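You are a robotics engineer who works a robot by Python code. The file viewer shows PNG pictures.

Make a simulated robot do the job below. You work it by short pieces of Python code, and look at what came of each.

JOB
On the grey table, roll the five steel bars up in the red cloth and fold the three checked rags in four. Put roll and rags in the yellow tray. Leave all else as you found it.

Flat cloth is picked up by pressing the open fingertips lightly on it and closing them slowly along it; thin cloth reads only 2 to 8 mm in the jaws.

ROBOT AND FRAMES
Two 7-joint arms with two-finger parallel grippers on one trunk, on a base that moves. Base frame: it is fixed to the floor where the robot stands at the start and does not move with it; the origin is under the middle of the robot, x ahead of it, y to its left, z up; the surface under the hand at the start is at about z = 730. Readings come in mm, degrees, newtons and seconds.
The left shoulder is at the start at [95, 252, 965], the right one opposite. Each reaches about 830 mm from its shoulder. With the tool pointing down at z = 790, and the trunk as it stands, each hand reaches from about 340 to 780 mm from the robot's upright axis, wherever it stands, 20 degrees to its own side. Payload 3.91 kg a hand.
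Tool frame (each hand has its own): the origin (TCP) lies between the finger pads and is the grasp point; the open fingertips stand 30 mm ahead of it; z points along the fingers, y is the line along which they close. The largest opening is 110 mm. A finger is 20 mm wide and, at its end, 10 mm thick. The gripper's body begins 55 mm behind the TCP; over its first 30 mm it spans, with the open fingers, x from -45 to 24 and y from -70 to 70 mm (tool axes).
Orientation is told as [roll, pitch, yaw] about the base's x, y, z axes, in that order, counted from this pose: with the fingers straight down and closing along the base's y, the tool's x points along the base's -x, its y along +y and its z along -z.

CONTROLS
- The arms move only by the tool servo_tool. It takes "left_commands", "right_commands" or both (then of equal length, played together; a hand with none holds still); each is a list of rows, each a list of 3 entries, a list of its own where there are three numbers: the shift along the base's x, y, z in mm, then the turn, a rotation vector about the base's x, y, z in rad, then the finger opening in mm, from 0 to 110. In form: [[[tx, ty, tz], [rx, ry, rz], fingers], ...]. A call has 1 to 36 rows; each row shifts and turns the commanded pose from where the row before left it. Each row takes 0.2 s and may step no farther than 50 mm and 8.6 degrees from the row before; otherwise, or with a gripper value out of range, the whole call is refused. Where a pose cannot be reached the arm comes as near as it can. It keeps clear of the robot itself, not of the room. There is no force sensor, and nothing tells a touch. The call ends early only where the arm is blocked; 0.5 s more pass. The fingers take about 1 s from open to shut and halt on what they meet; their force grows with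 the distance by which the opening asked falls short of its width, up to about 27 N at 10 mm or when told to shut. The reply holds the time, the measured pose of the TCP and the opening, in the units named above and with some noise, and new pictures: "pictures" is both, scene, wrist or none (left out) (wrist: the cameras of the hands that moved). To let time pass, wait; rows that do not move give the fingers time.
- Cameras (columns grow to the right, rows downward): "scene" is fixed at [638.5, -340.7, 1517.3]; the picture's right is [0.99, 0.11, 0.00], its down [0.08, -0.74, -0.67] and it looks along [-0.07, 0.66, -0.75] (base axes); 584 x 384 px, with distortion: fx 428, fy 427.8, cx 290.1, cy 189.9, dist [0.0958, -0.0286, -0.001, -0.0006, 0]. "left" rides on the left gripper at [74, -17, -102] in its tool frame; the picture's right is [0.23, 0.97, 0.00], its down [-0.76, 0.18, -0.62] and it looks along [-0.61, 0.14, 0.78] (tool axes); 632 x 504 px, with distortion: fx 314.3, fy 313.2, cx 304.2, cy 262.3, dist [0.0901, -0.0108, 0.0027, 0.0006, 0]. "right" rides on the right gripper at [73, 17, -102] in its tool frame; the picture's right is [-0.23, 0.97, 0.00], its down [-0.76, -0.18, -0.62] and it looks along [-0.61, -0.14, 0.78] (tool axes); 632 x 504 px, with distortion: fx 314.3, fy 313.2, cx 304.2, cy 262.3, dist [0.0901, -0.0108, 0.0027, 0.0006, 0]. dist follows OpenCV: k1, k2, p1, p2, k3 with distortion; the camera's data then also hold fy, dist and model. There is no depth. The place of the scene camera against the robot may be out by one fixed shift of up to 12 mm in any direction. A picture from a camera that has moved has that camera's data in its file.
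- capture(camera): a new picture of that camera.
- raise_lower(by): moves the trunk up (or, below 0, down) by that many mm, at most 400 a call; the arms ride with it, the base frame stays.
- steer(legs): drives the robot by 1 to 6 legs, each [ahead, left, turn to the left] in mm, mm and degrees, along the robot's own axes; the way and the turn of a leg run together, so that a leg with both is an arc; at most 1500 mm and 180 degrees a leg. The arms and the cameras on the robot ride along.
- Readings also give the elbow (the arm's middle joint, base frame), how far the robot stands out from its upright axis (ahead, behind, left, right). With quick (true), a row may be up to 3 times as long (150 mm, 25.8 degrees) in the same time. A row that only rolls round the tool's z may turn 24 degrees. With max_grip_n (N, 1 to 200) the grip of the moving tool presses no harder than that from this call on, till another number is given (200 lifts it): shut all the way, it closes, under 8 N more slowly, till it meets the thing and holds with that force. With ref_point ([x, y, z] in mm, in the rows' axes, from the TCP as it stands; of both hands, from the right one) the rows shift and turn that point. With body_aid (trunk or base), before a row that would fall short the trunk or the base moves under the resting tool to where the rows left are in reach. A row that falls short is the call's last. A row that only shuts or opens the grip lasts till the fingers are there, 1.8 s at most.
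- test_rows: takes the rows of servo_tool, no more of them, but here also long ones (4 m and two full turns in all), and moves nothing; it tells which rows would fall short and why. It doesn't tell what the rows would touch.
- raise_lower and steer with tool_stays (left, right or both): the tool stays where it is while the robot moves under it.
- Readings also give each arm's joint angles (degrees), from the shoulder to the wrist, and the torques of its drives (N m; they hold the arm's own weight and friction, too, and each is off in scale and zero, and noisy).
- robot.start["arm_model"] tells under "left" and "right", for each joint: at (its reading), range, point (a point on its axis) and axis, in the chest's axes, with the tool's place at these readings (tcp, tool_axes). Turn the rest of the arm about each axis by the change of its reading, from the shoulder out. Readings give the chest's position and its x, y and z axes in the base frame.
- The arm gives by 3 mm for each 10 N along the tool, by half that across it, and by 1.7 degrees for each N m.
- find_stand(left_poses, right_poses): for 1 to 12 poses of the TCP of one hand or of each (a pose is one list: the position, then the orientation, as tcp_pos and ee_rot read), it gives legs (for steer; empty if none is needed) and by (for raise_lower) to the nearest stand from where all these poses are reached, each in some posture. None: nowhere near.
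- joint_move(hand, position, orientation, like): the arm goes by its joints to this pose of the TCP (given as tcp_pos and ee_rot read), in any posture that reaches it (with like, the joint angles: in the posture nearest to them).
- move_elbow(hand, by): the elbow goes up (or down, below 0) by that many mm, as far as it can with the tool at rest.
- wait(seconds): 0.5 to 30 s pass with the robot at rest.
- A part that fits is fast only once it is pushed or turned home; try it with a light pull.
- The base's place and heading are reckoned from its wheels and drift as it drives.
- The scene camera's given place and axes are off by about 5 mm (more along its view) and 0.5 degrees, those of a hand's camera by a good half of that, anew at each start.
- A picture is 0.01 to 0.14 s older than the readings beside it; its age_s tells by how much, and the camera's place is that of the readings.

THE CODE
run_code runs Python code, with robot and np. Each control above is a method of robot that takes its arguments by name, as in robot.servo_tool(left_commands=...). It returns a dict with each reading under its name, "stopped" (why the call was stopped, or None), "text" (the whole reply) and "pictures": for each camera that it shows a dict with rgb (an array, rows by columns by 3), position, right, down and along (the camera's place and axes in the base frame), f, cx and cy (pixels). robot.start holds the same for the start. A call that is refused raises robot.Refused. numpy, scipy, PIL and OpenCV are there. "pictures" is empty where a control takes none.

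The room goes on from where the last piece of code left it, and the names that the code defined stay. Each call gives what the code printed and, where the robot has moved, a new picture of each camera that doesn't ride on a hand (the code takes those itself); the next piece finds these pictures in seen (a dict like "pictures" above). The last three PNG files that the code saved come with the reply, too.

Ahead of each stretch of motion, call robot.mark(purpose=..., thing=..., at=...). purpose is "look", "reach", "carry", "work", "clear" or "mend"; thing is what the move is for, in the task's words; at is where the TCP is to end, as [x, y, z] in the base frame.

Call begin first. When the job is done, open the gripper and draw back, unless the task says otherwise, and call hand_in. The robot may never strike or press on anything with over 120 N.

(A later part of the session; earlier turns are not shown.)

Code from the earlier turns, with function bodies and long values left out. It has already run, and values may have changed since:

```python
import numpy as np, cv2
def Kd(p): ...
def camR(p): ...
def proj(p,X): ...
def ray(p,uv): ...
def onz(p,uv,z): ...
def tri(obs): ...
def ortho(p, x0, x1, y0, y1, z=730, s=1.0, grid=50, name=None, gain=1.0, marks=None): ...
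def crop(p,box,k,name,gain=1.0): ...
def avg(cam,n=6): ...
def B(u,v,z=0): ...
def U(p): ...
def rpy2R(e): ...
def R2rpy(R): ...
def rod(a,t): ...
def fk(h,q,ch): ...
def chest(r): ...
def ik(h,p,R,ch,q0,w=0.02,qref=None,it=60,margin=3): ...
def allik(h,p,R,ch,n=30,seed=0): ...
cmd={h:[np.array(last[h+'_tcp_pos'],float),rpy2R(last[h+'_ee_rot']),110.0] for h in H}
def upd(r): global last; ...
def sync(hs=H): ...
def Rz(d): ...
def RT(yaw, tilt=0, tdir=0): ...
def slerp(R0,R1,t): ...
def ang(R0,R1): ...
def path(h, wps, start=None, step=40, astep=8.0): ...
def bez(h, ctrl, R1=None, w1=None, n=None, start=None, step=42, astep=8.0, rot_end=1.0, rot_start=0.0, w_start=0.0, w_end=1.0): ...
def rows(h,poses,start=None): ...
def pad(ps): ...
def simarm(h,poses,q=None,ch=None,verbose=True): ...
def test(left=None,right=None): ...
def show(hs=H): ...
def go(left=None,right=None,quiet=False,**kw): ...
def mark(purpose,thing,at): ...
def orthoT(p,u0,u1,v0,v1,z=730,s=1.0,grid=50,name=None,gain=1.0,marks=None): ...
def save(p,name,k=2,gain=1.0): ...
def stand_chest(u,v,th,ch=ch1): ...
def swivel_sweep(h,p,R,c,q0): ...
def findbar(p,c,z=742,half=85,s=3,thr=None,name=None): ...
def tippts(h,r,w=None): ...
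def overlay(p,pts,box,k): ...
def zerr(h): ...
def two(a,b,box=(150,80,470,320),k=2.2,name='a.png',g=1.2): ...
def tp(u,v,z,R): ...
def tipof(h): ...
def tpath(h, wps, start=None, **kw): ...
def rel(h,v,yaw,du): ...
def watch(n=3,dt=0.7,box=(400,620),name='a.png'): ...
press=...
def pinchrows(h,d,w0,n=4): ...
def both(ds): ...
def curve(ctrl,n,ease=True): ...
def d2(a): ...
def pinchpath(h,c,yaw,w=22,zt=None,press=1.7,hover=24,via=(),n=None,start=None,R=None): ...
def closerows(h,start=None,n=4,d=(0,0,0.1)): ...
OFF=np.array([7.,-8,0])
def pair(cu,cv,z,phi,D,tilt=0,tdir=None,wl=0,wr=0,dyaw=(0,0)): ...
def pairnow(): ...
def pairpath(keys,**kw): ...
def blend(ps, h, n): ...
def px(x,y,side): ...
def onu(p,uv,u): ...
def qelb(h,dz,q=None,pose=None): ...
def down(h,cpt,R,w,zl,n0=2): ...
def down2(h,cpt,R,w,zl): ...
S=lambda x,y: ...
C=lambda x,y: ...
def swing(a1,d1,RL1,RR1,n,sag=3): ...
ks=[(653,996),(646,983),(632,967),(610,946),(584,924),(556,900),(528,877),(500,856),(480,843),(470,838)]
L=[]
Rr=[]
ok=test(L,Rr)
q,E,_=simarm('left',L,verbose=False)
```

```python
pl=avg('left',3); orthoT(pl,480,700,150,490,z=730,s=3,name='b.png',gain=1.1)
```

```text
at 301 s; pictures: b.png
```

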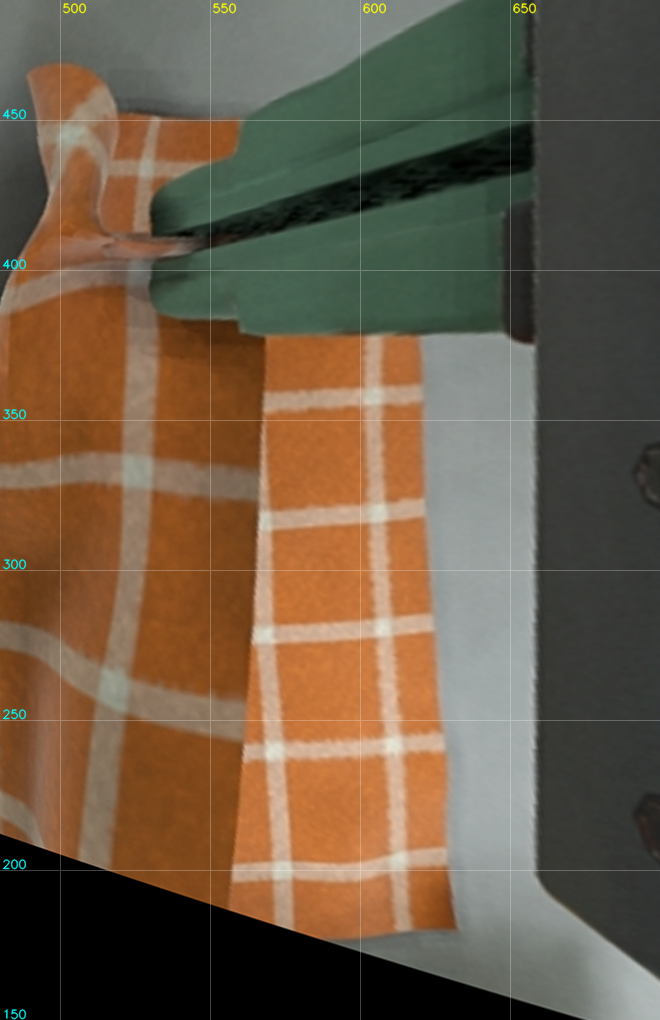

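```python
ks=[(488,836),(510,831),(538,820),(566,802),(590,780),(605,760),(611,748)]
L=[];Rr=[]
for i,(u,z) in enumerate(ks):
    f=(u-477)/(614-477); Ra=RT(3*f); Rb=RT(90+3*f,25*f,183)
    L.append((tp(u+20-22*f,395+4.5*f,z-8*(1-f),Ra),Ra,0)); Rr.append((tp(u,190+10.5*f,z,Rb),Rb,0))
L.append(L[-1]); Rr.append(Rr[-1])
if test(L,Rr):
    go(L,Rr)
    pl=avg('left',3); pr=avg('right',3)
    two(pl,pr,box=(0,0,632,340),k=1.4,name='c.png',g=1.1)
    orthoT(pr,460,700,140,320,z=731,s=3.5,name='b.png',gain=1.1); orthoT(pl,500,680,300,490,z=731,s=4,name='a.png',gain=1.1)
```

```text
sim left q end [101.5  34.7 -88.3  87.   75.9 -81.   36.7] elbow end [ 341.9  543.  1022.9] max v 596 min z 1023 err 0.0
 sim right q end [ 107.6    6.  -101.5   62.9  109.3  -81.   -20.1] elbow end [ 612.6  -76.5 1037.5] max v -77 min z 1037 err 0.1
 test 8 rows: every row is in reach
t 302.9
left uvz [608.6 398.4 777.7] err [-0.9 -1.  -0.1] 0.4deg w 2.7 q [101.2  34.6 -88.   87.   75.8 -81.3  36.4] elb [ 341.8  541.9 1021.9] tq [16.49, 0.82, 8.57, 1.51]
right uvz [623.6 201.4 775.8] err [0.2 0.5 0.5] 0.2deg w 1.8 q [ 106.9    6.1 -100.3   62.7  108.3  -81.6  -19.9] elb [ 611.7  -77.3 1035.1] tq [28.21, -0.46, 8.31, 0.71]
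at 303 s; pictures: scene, c.png, b.png, a.png
```

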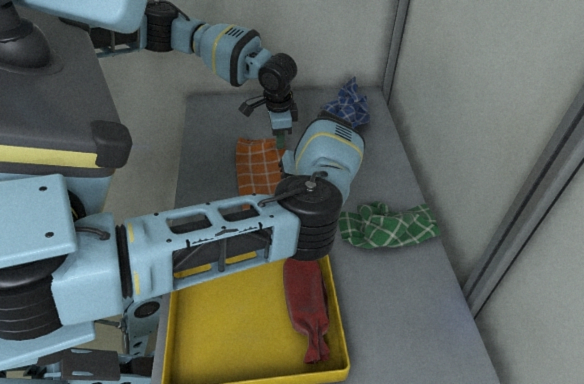

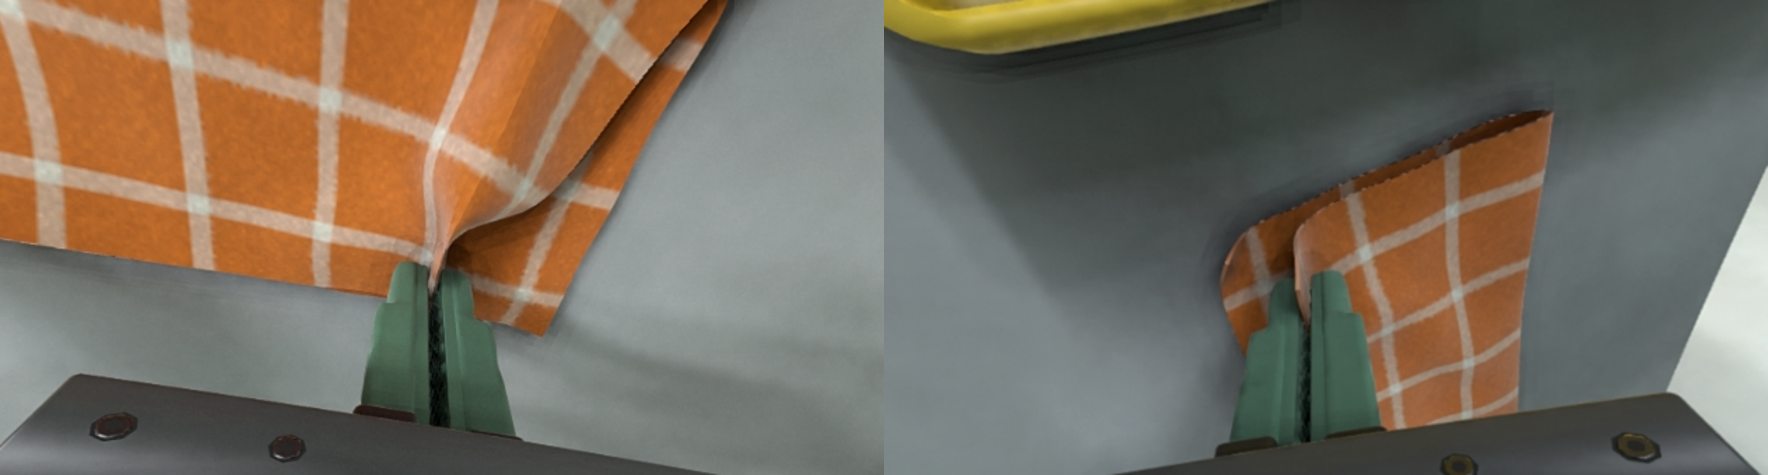

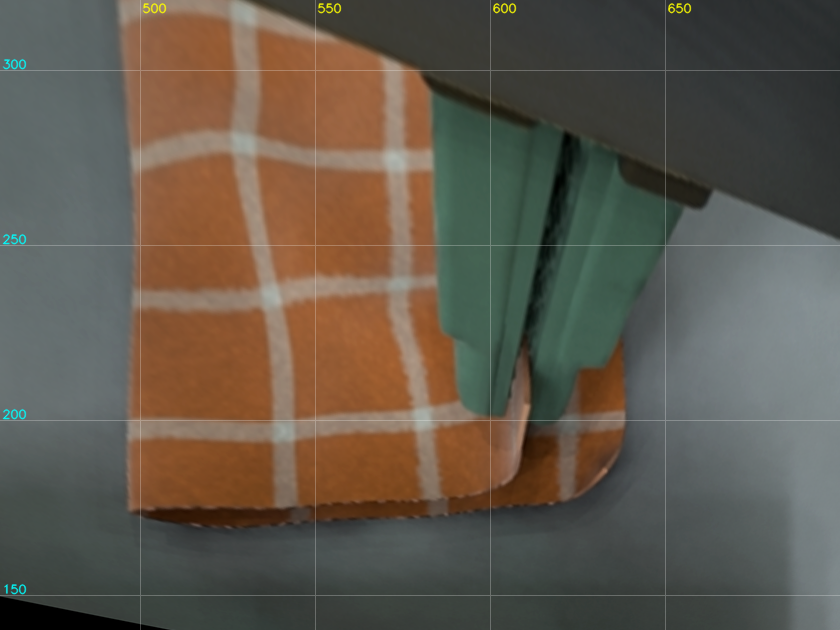

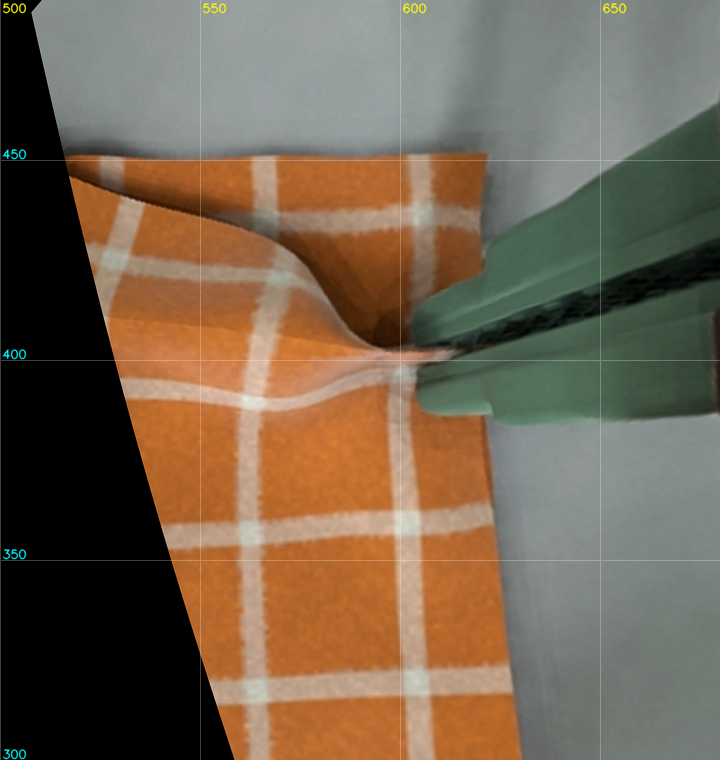

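```python
Ra=RT(3); Rb=RT(93,25,183)
L=[(tp(611,398,742,Ra),Ra,0),(tp(611.5,393,735,Ra),Ra,0),(tp(611.5,390,730,Ra),Ra,0),(tp(611.5,390,729.8,Ra),Ra,0)]
for f in (0.25,0.5,0.75,1): L.append((tp(611.5,390+29*f,729.8,Ra),Ra,3+41*f))
L+=[(tp(611.5,420,730,Ra),Ra,45),(tp(611.5,420,745,Ra),Ra,46)]
Rr=[(tp(613,200,744,Rb),Rb,0),(tp(614,199.5,741,Rb),Rb,0),(tp(614,199.5,740,Rb),Rb,0),(tp(614,199.5,740,Rb),Rb,0),
    (tp(615,199.5,741,Rb),Rb,10),(tp(617,199.5,742,Rb),Rb,20),(tp(622,199,743,Rb),Rb,24),(tp(632,199,745,Rb),Rb,24),(tp(646,199,752,Rb),Rb,24),(tp(656,198,775,Rb),Rb,26)]
L2=bez('left',[B(608,415,820),B(570,340,850),B(556,316,830)],RT(3),100,n=8,start=L[-1])
Rr2=bez('right',[B(680,190,880),B(720,20,930),B(745,-150,930)],RT(90),50,n=10,start=Rr[-1])
if test(L+L2,Rr+Rr2):
    go(L,Rr,quiet=True)
    mark('reach','orange rag, middle of the doubled strip',L2[-1][0])
    go(L2,Rr2)
    pl=avg('left',3); ps=avg('scene',5)
    crop(pl,(0,0,632,360),2,'c.png',1.1)
    orthoT(pl,460,680,150,490,z=732,s=3,name='a.png',gain=1.1); orthoT(ps,460,680,130,470,z=732,s=3,name='b.png',gain=1.3)
```

```text
sim left q end [104.1  34.3 -87.2 106.7  76.7 -88.2  55.8] elbow end [ 347.3  542.8 1036.8] max v 554 min z 1013 err 0.1
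 sim right q end [ 129.    64.5 -101.   103.7   93.7  -87.   -31.8] elbow end [ 557.8 -395.  1134. ] max v -62 min z 1030 err 0.1
 test 20 rows: every row is in reach
t 308.4
left uvz [555.6 314.  830. ] err [-0.4 -2.   0. ] 0.2deg w 100.5 q [105.   34.2 -88.5 106.9  76.9 -87.2  56.4] elb [ 347.9  542.8 1040.7] tq [15.3, 0.22, 8.69, 1.27]
right uvz [ 745.2 -150.7  931. ] err [ 0.2 -0.7  1. ] 0.1deg w 49.8 q [ 130.1   64.3 -102.4  103.5   94.2  -86.6  -31.9] elb [ 557.9 -394.7 1136.9] tq [19.23, -2.24, 9.03, -0.87]
at 308 s; pictures: scene, c.png, a.png, b.png
```

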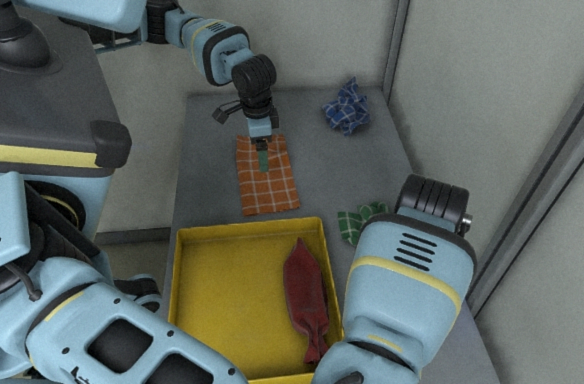

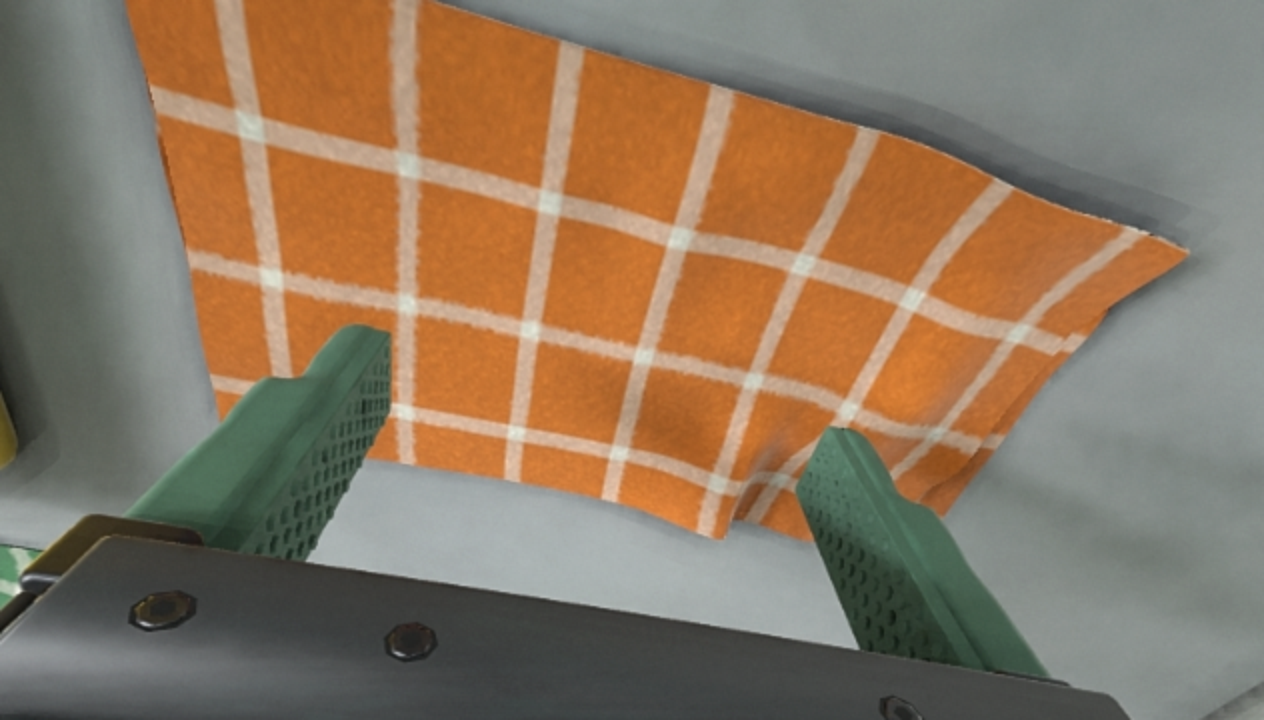

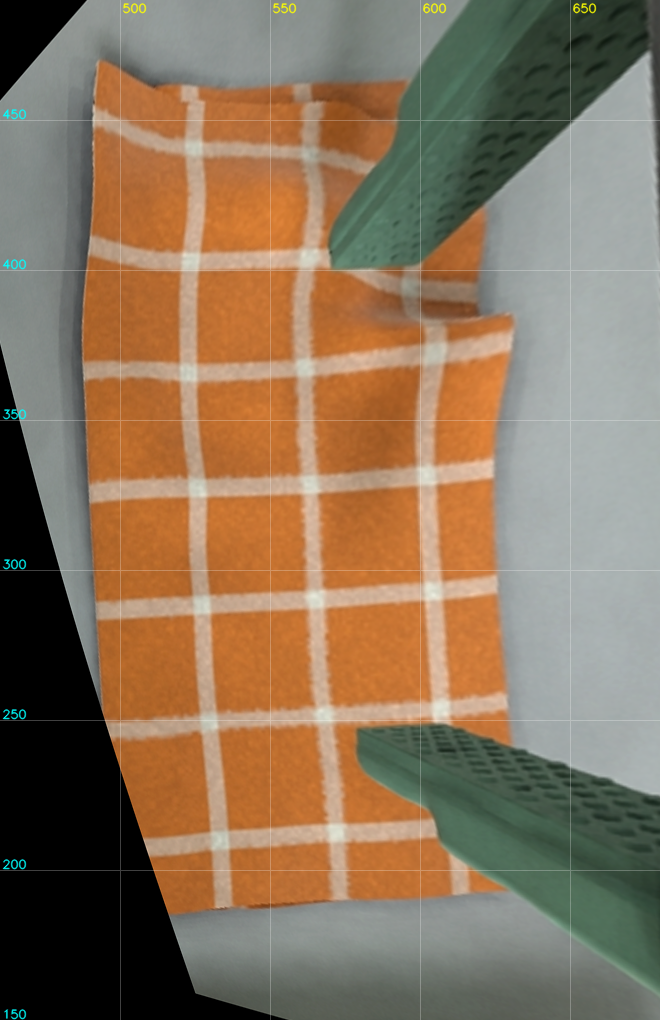

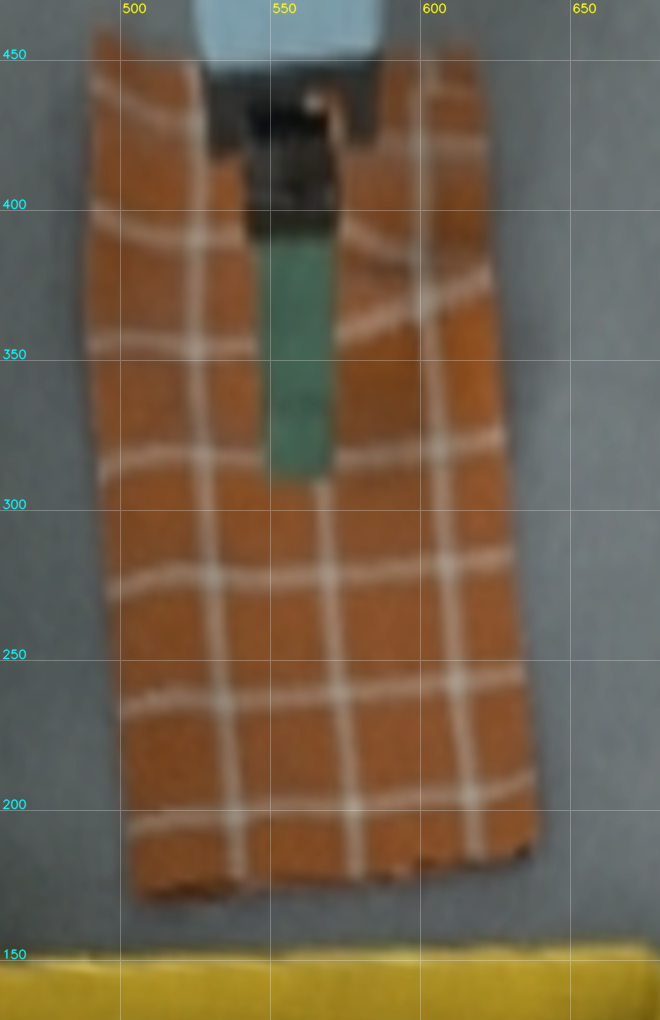

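```python
R=RT(3); cpt=(559,331)
P=path('left',[(tp(*cpt,765,R),R,100,1),(tp(*cpt,750,R),R,100,1),(None,None,100,1),(tp(*cpt,737,R),R,100,1),(tp(*cpt,729.4,R),R,100,1),(None,None,100,1)])
go(P); press(['left'])
mark('work','orange rag, second fold',cmd['left'][0])
go(closerows('left',n=11,d=B(-11.5,-0.6,-0.3)))
pl=avg('left',3); crop(pl,(60,20,580,330),2.2,'a.png',1.1)
ps=avg('scene',4); crop(ps,(200,100,330,240),6,'b.png',1.3)
```

```text
t 309.8
left uvz [558.3 329.1 760.4] err [-0.7 -1.9  1. ] 0.3deg w 100.5 q [ 98.4  34.2 -91.1 101.1  70.6 -80.8  52. ] elb [ 338.1  539.6 1008.1] tq [13.69, 0.61, 7.5, 1.24]
t 312.2
left uvz [546.9 328.1 760.4] err [-0.6 -2.3  1.3] 0.4deg w 8.1 q [ 97.9  35.5 -91.  103.8  70.  -81.   53.3] elb [ 332.1  543.9 1007.1] tq [13.42, 0.02, 7.38, 1.6]
at 312 s; pictures: scene, a.png, b.png
```

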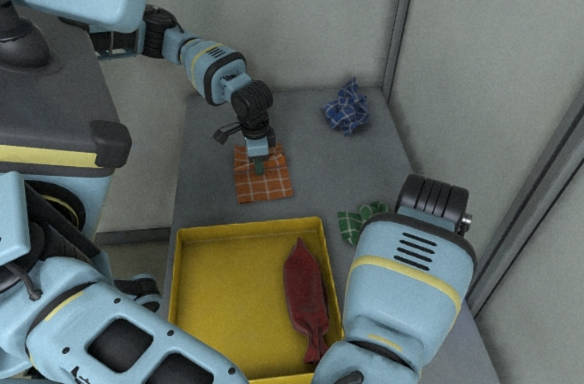

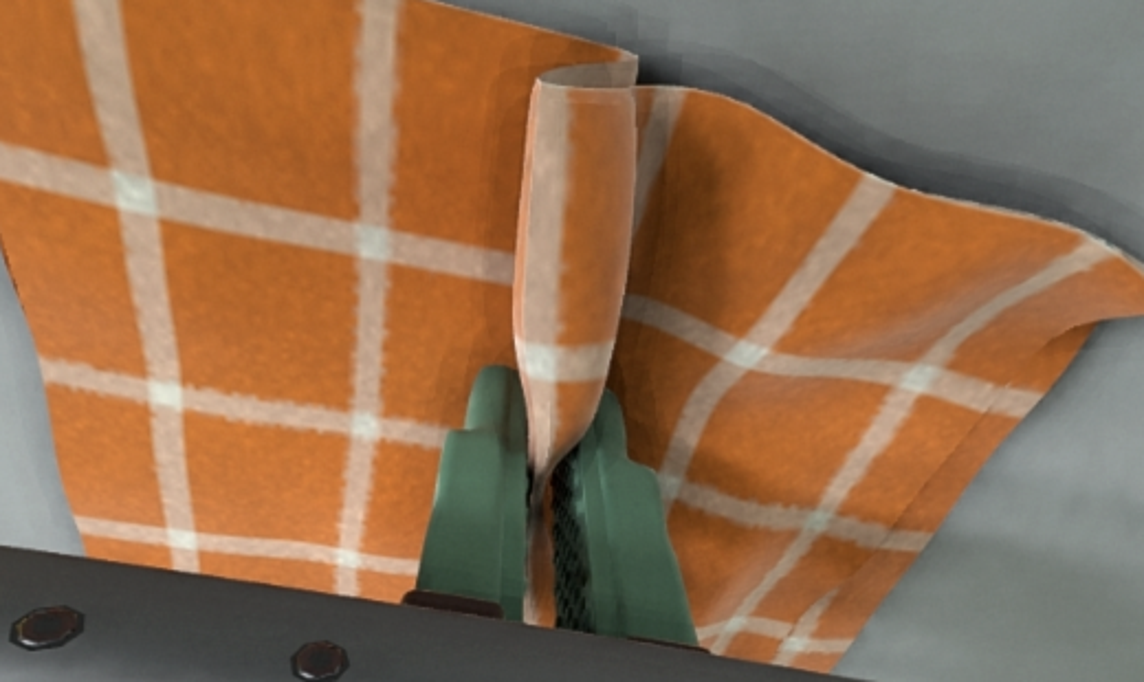

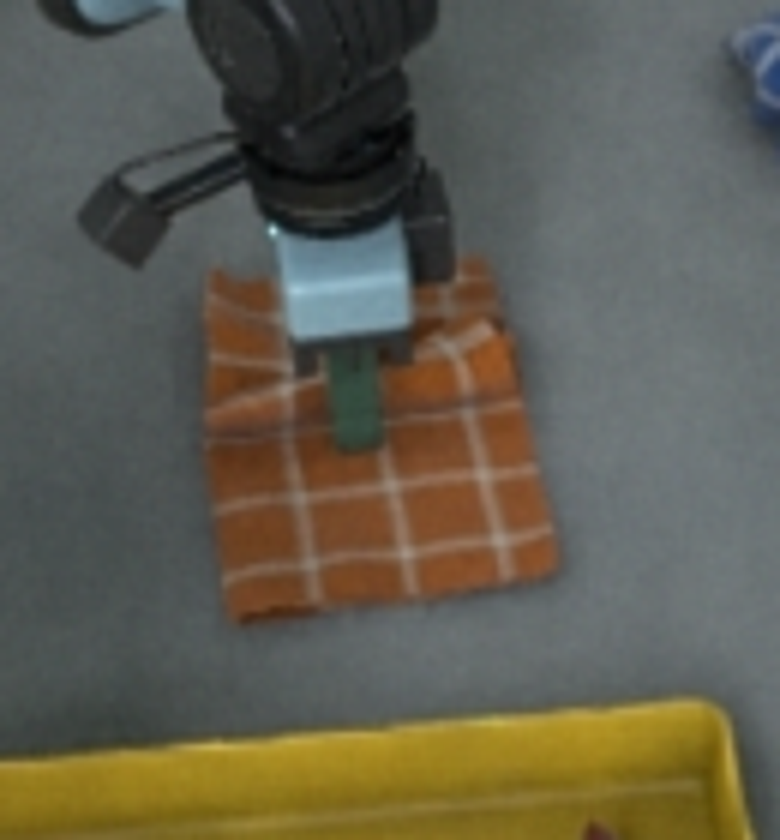

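```python
t0=tipof('left'); R0=cmd['left'][1]
P=tpath('left',[(t0[0],t0[1],750,R0,0,1),(t0[0],t0[1],778,R0,0,1),(t0[0],t0[1]-1,808,R0,0,1),(t0[0]-1,t0[1]-4,838,R0,0,1),(t0[0]-4,t0[1]-16,866,R0,0,1),(t0[0]-10,t0[1]-40,886,RT(2),0,1),(t0[0]-17,t0[1]-70,896,RT(1),0,1)])
if test(P):
    go(P)
    pl=avg('left',3); crop(pl,(60,20,580,330),2.2,'a.png',1.1)
    ps=avg('scene',4); crop(ps,(190,60,320,220),6,'b.png',1.3)
```

```text
sim left q end [112.5  29.2 -81.8 114.5  86.9 -96.9  66.3] elbow end [ 375.6  525.  1080.7] max v 554 min z 1016 err 0.0
 test 7 rows: every row is in reach
t 314.1
left uvz [529.4 258.3 926.5] err [-1.1 -2.1  0.5] 0.0deg w 7.8 q [113.3  29.1 -82.3 114.8  87.4 -96.6  66.8] elb [ 377.1  524.8 1082.8] tq [14.31, -0.22, 8.56, -0.06]
at 314 s; pictures: scene, a.png, b.png
```

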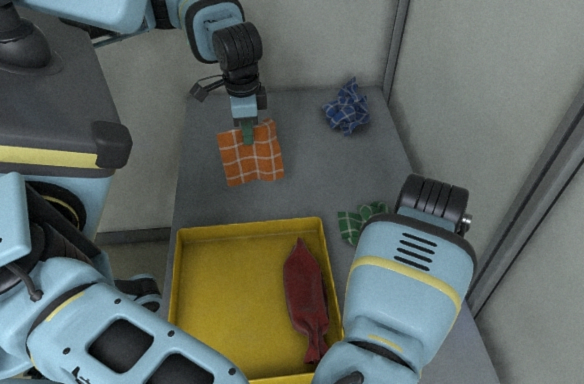

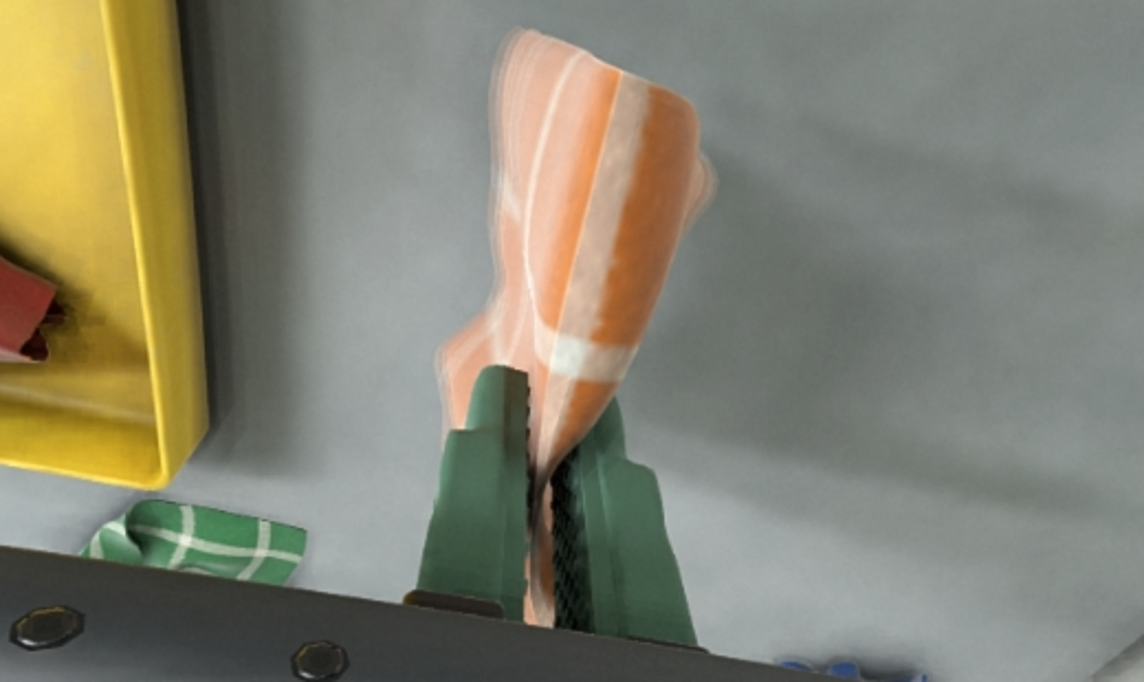

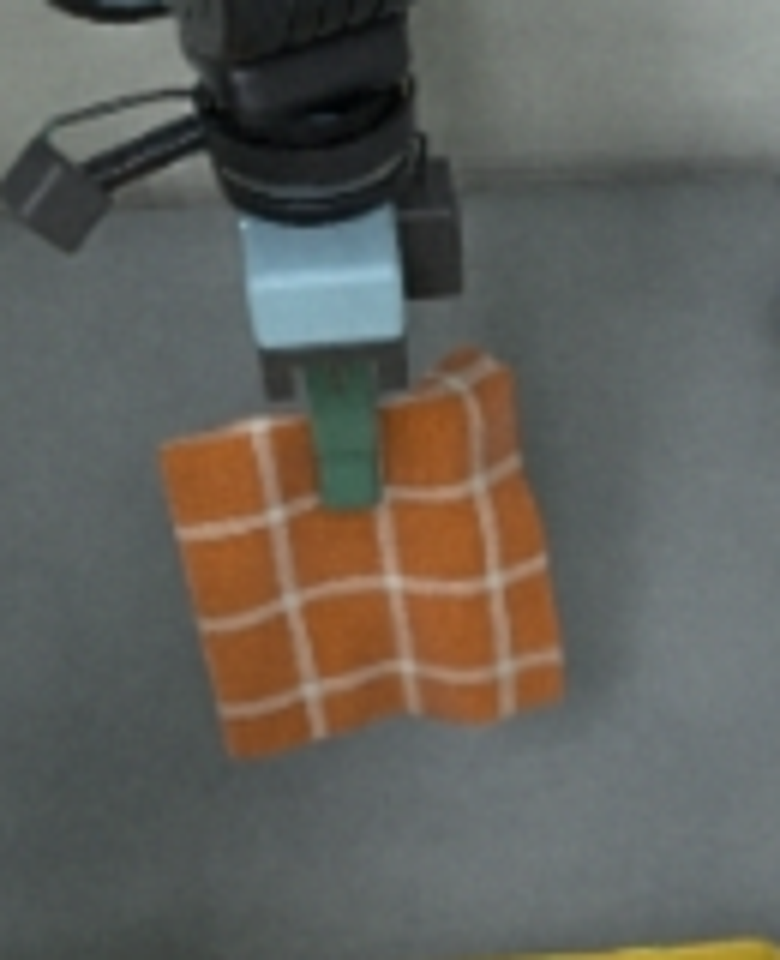

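```python
Rt=RT(0,35,-90)
P=bez('left',[tp(500,160,915,RT(0,8,-90)),tp(474,0,915,RT(0,20,-90)),tp(470,-130,895,Rt),tp(470,-148,862,Rt)],Rt,0,n=12,rot_start=0.15)
mark('carry','orange rag to the yellow tray',P[-1][0])
print([ (U(p)+30*U(R[:,2])).round(0).tolist() for p,R,w in P])
if test(P):
    go(P)
    pl=avg('left',3); crop(pl,(0,0,632,360),2,'a.png',1.0)
    ps=avg('scene',4); crop(ps,(150,190,370,384),4.5,'b.png',1.3)
```

```text
[[521.0, 228.0, 902.0], [511.0, 195.0, 907.0], [503.0, 160.0, 911.0], [495.0, 124.0, 913.0], [488.0, 89.0, 915.0], [483.0, 53.0, 914.0], [478.0, 17.0, 913.0], [475.0, -19.0, 910.0], [472.0, -55.0, 906.0], [471.0, -90.0, 899.0], [470.0, -123.0, 886.0], [470.0, -148.0, 862.0]]
 sim left q end [ 97.  -15.3 -87.2  97.9  69.1 -66.   91.3] elbow end [448.1 282.3 993.7] max v 506 min z 994 err 0.0
 test 12 rows: every row is in reach
t 317.4
left uvz [ 469.6 -133.5  886.9] err [-0.4 -2.7  0.3] 0.4deg w 3.9 q [ 97.1 -15.7 -87.7  97.6  68.8 -65.6  91.3] elb [448.1 280.4 996. ] tq [10.77, -4.8, 8.68, 2.47]
at 318 s; pictures: scene, a.png, b.png
```

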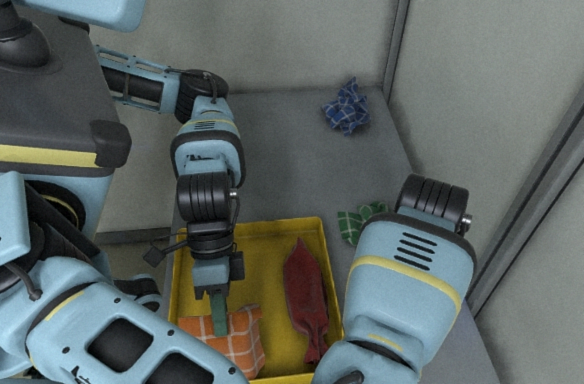

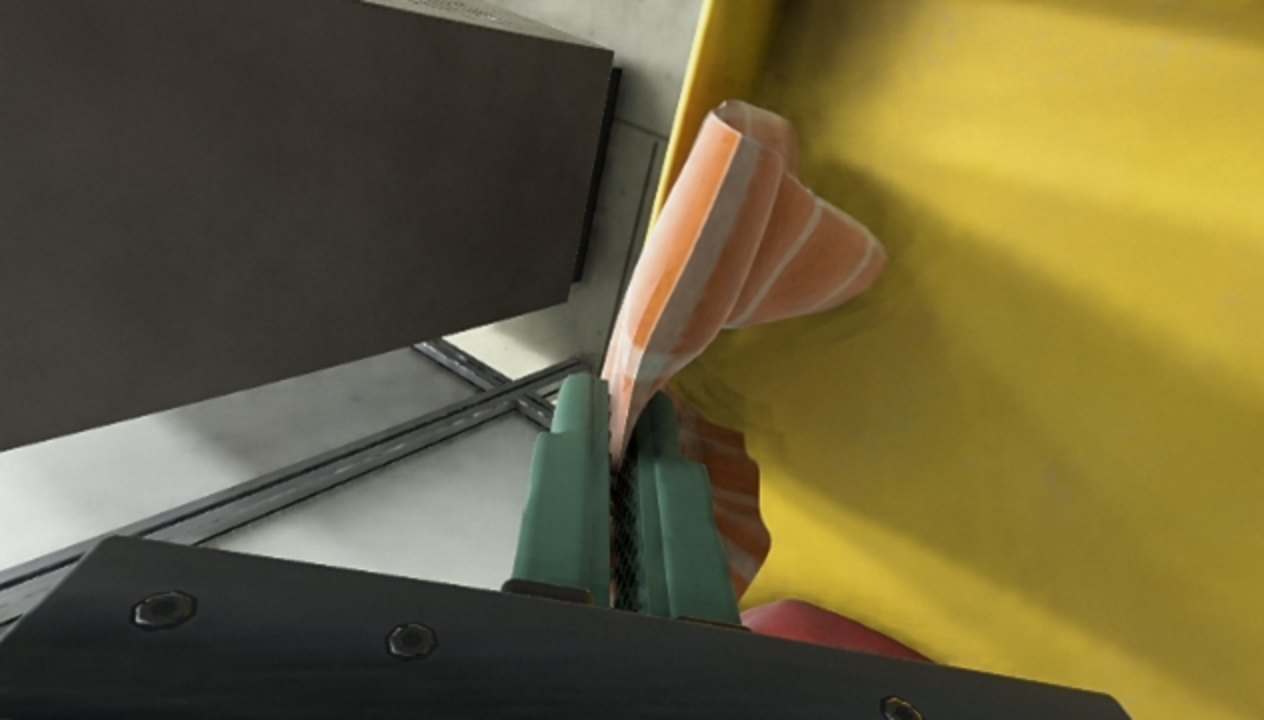

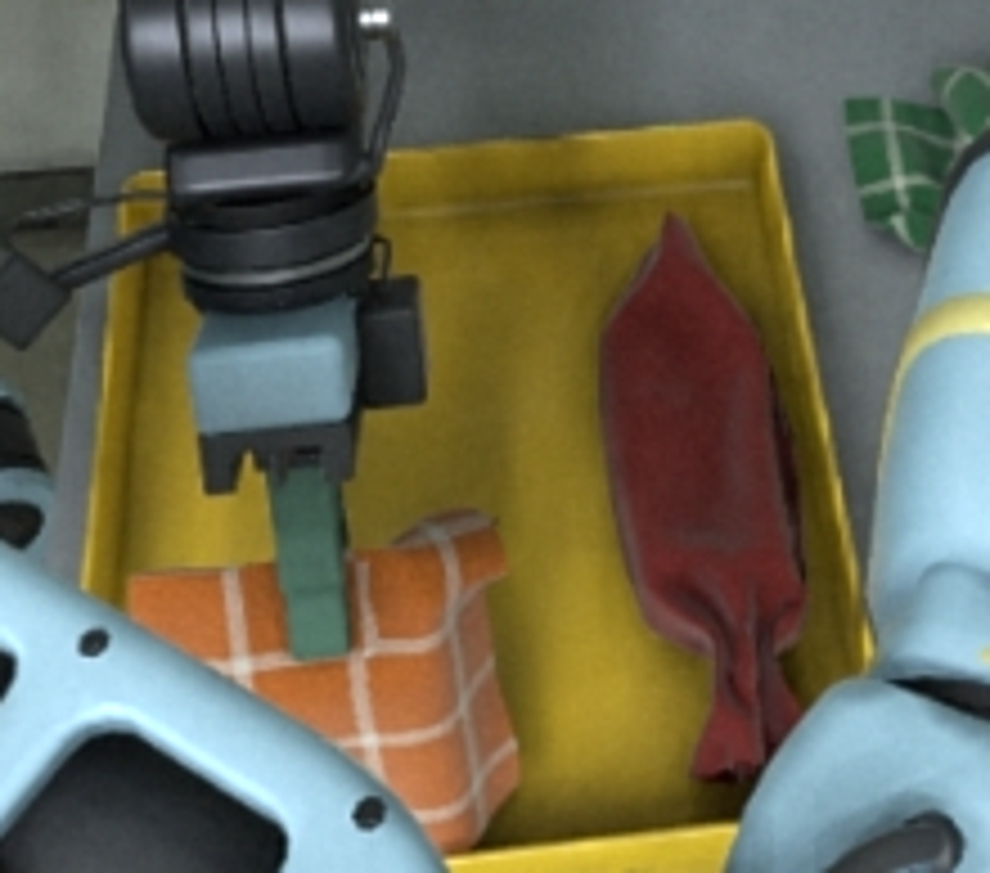

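```python
r=robot.wait(seconds=0.5); upd(r); show(['left'])
pl=avg('left',4); crop(pl,(280,30,480,330),4,'a.png',1.2)
ps=avg('scene',6); crop(ps,(165,290,285,384),9,'b.png',1.3)
t=tipof('left')
for du in (-65,0,65):
    for dv,dz in ((0,-100),(-30,-92),(30,-92)):
        print(du,dv,dz,((proj(pl,B(t[0]+du,t[1]+dv,t[2]+dz))-[280,30])*4).round(0),((proj(ps,B(t[0]+du-3,t[1]+dv-12,t[2]+dz))-[165,290])*9).round(0))
```

```text
left uvz [ 469.4 -132.9  886.7] err [-0.6 -2.1  0.1] 0.3deg w 3.9 q [ 97.1 -15.6 -87.6  97.6  68.9 -65.7  91.3] elb [448.1 280.4 996. ] tq [11.23, -5.28, 8.8, 2.63]
-65 0 -100 [612. 129.] [168. 624.]
-65 -30 -92 [401.  69.] [146. 774.]
-65 30 -92 [817. 192.] [175. 451.]
0 0 -100 [425. 570.] [512. 589.]
0 -30 -92 [260. 513.] [502. 737.]
0 30 -92 [572. 654.] [511. 419.]
65 0 -100 [304. 863.] [849. 557.]
65 -30 -92 [166. 809.] [852. 702.]
65 30 -92 [418. 953.] [841. 389.]
at 319 s; pictures: scene, a.png, b.png
```

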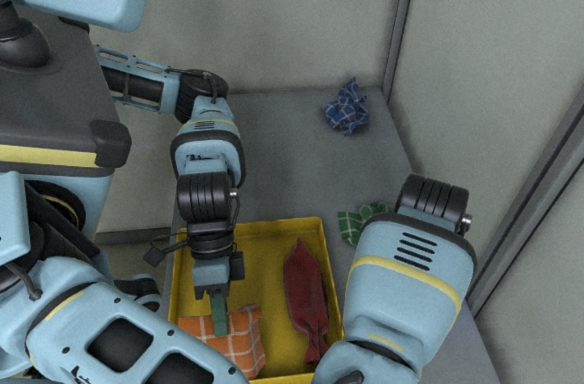

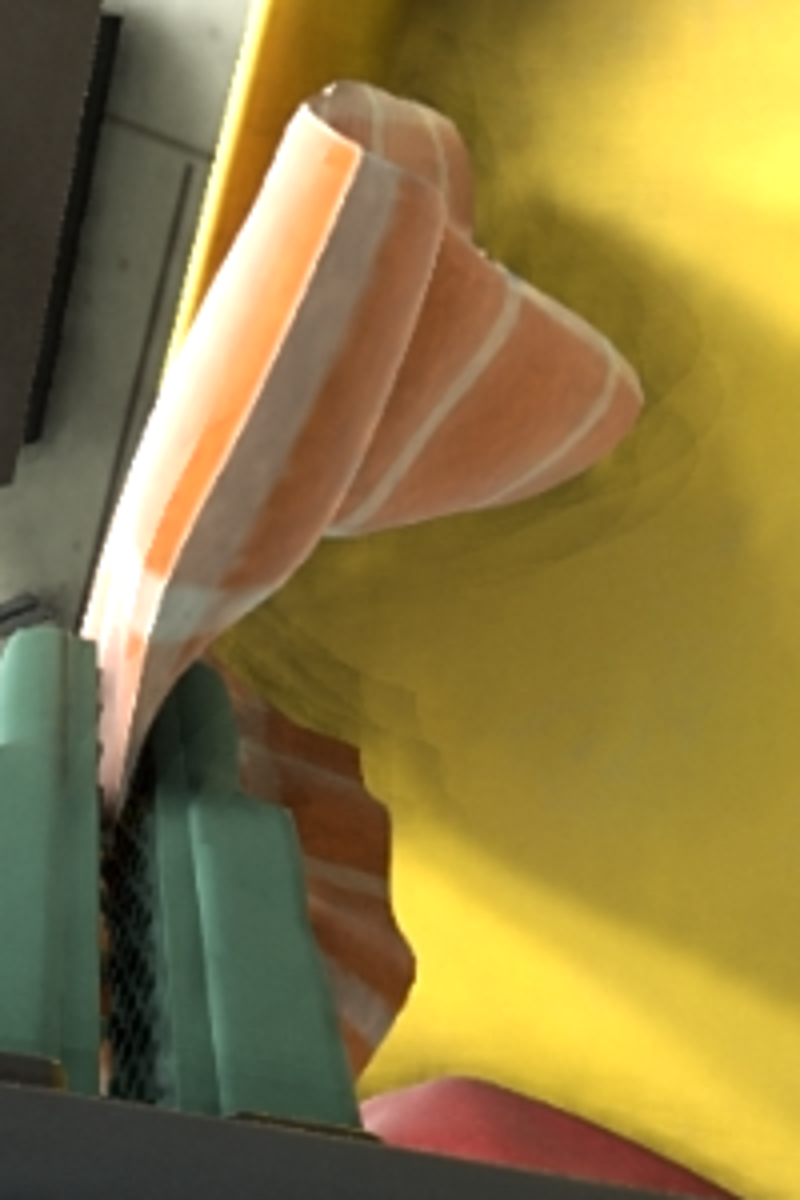

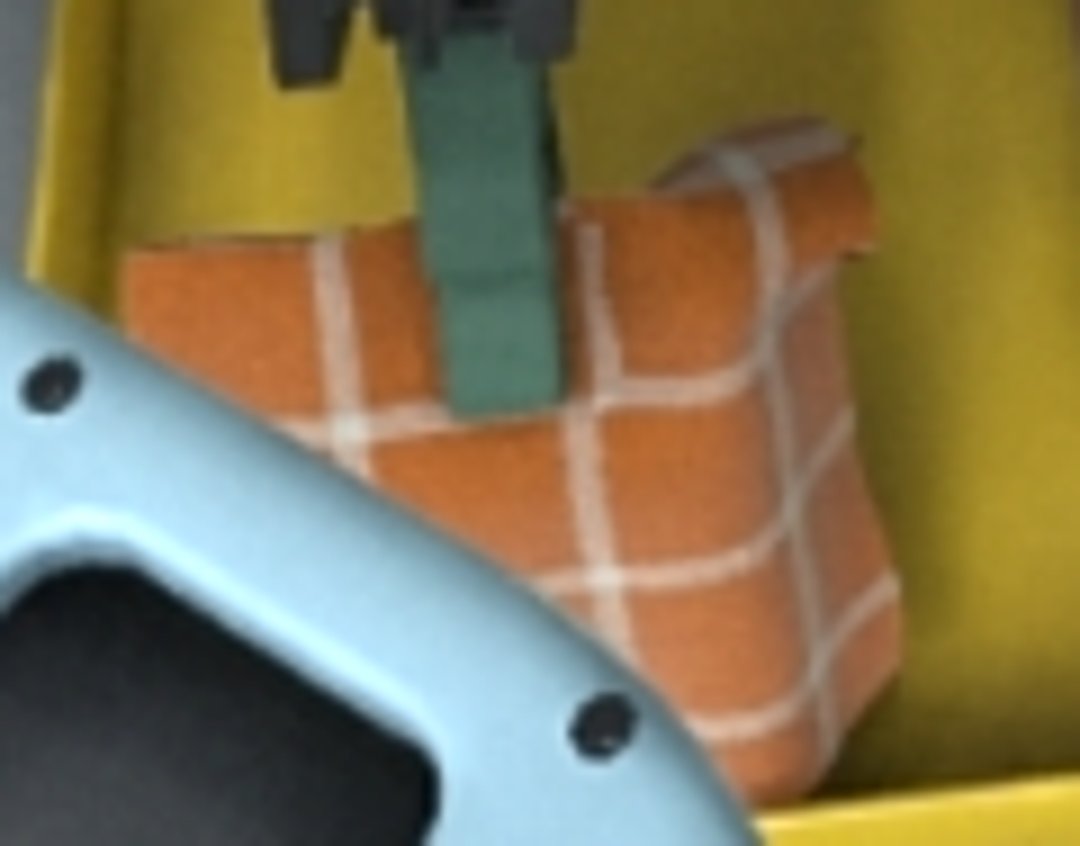

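```python
ks=[(-156,846,35),(-153,833,35),(-140,822,36),(-121,810,37),(-102,794,38),(-85,776,39),(-72,761,40),(-64,753,40),(-62,752,40)]
P=[(tp(470,v,z,RT(0,t,-90)),RT(0,t,-90),0) for v,z,t in ks]
if test(P):
    go(P)
    pl=avg('left',3); crop(pl,(0,0,632,360),2,'a.png',1.0)
    ps=avg('scene',5); crop(ps,(150,220,330,384),5.5,'b.png',1.3)
```

```text
sim left q end [ 87.1   3.6 -95.7 104.   63.7 -51.2  80.2] elbow end [403.9 380.7 932.4] max v 381 min z 932 err 0.0
 test 9 rows: every row is in reach
t 321.0
left uvz [469.  -44.6 775.9] err [-1.  -1.9  0.9] 0.2deg w 3.9 q [ 86.7   3.4 -95.3 104.   63.5 -51.6  80.2] elb [403.3 378.9 931. ] tq [12.06, -4.31, 8.06, 4.04]
at 321 s; pictures: scene, a.png, b.png
```

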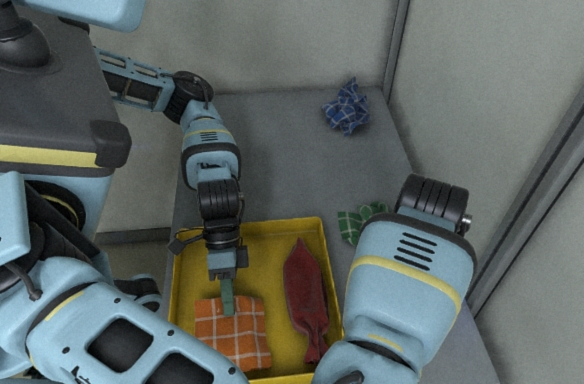

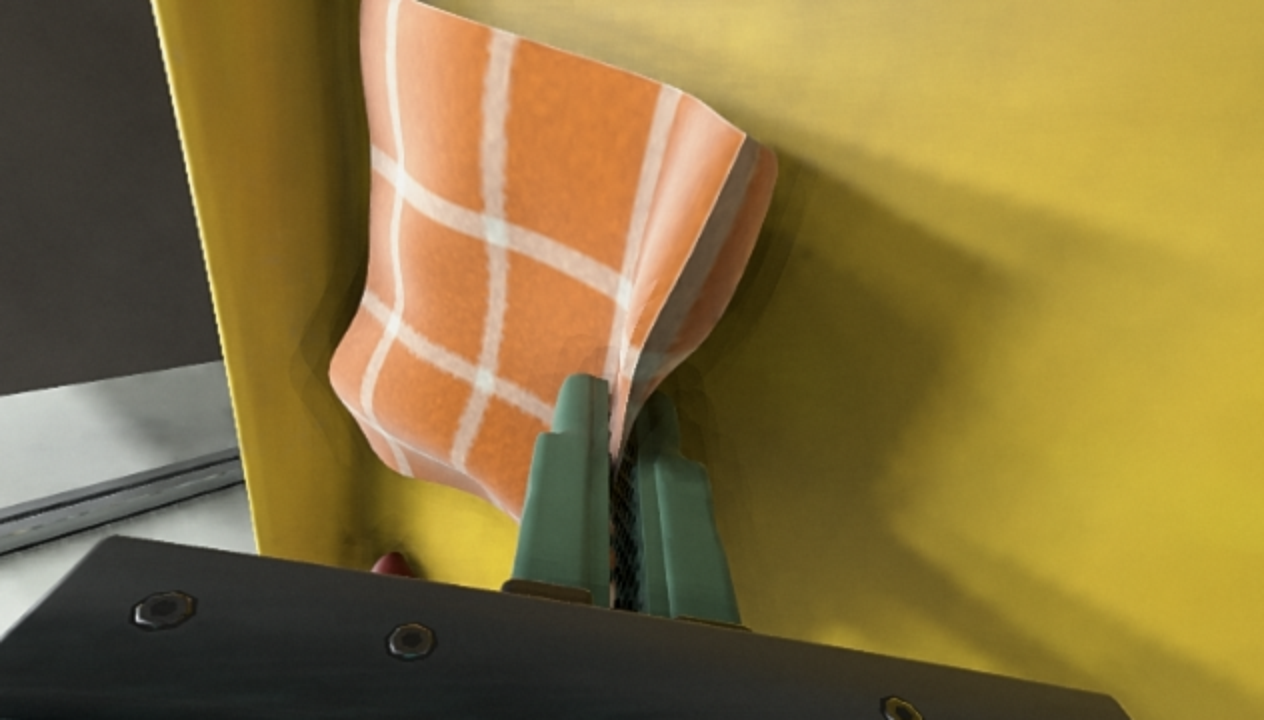

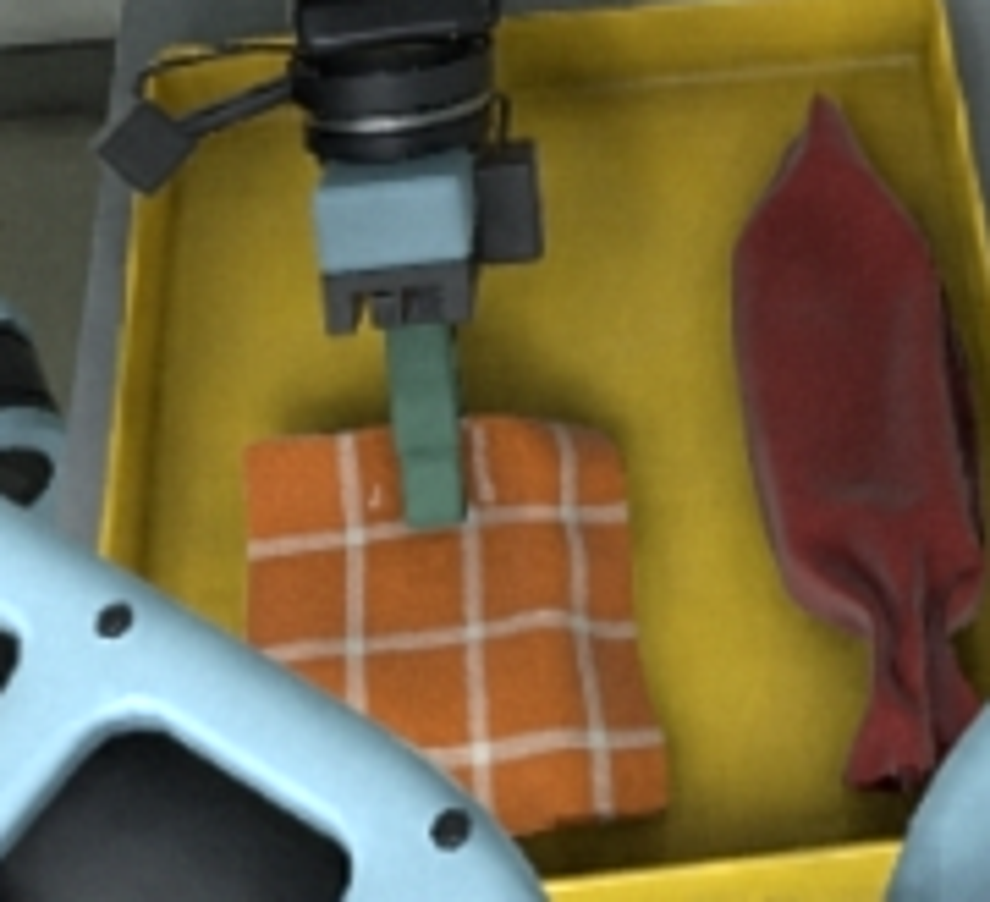

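```python
pr=avg('right',5); c0=proj(pr,B(545,-100,740)); print(c0)
crop(pr,(0,0,632,400),1.6,'a.png',1.2)
x,y=c0; crop(pr,(int(min(632-150,x-75)),int(max(0,y-90)),int(min(632,x+75)),int(max(0,y-90))+180),6,'b.png',1.3)
```

```text
[552.6 117.8]
at 321 s; pictures: a.png, b.png
```

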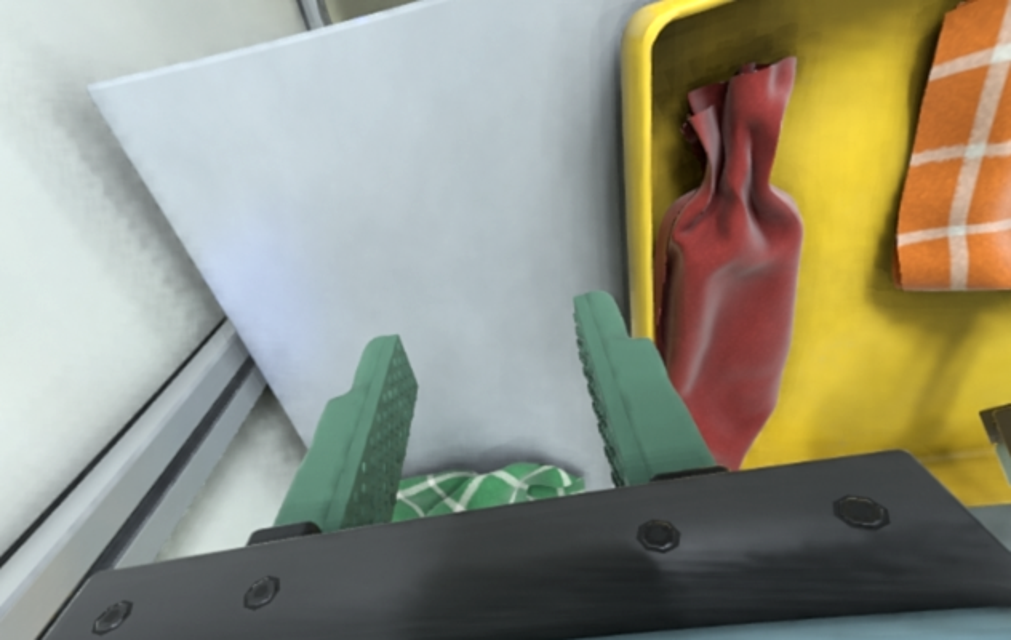

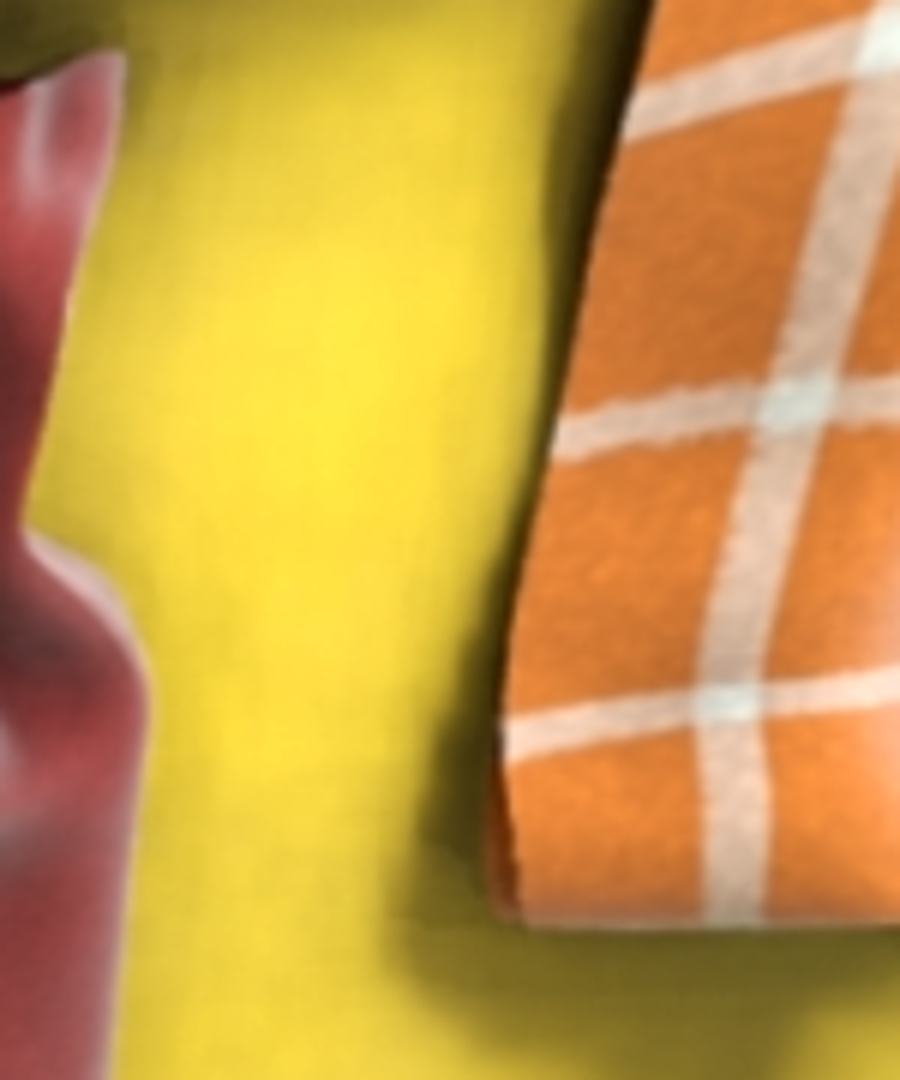

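```python
ks=[(-45,752,39),(-22,752,37),(2,752,35),(26,751,32),(46,750,29),(58,749,27),(61,749,27)]
P=[(tp(470,v,z,RT(0,t,-90)),RT(0,t,-90),0) for v,z,t in ks]
if test(P):
    go(P)
    pl=avg('left',3); crop(pl,(0,0,632,360),2,'a.png',1.0)
    ps=avg('scene',5); crop(ps,(150,190,330,354),5.5,'b.png',1.3)
    pr=avg('right',4); crop(pr,(432,60,632,300),4,'c.png',1.2)
```

```text
sim left q end [ 94.5  16.9 -96.9 114.5  68.  -60.9  78.8] elbow end [391.5 458.2 972.4] max v 458 min z 935 err 0.0
 test 7 rows: every row is in reach
t 323.1
left uvz [469.3  73.  776. ] err [-0.7 -1.6  0.3] 0.3deg w 3.9 q [ 95.2  16.7 -97.5 114.5  68.4 -60.1  79.1] elb [393.6 458.3 974.1] tq [13.08, -2.08, 8.22, 2.72]
at 323 s; pictures: scene, a.png, b.png, c.png
```

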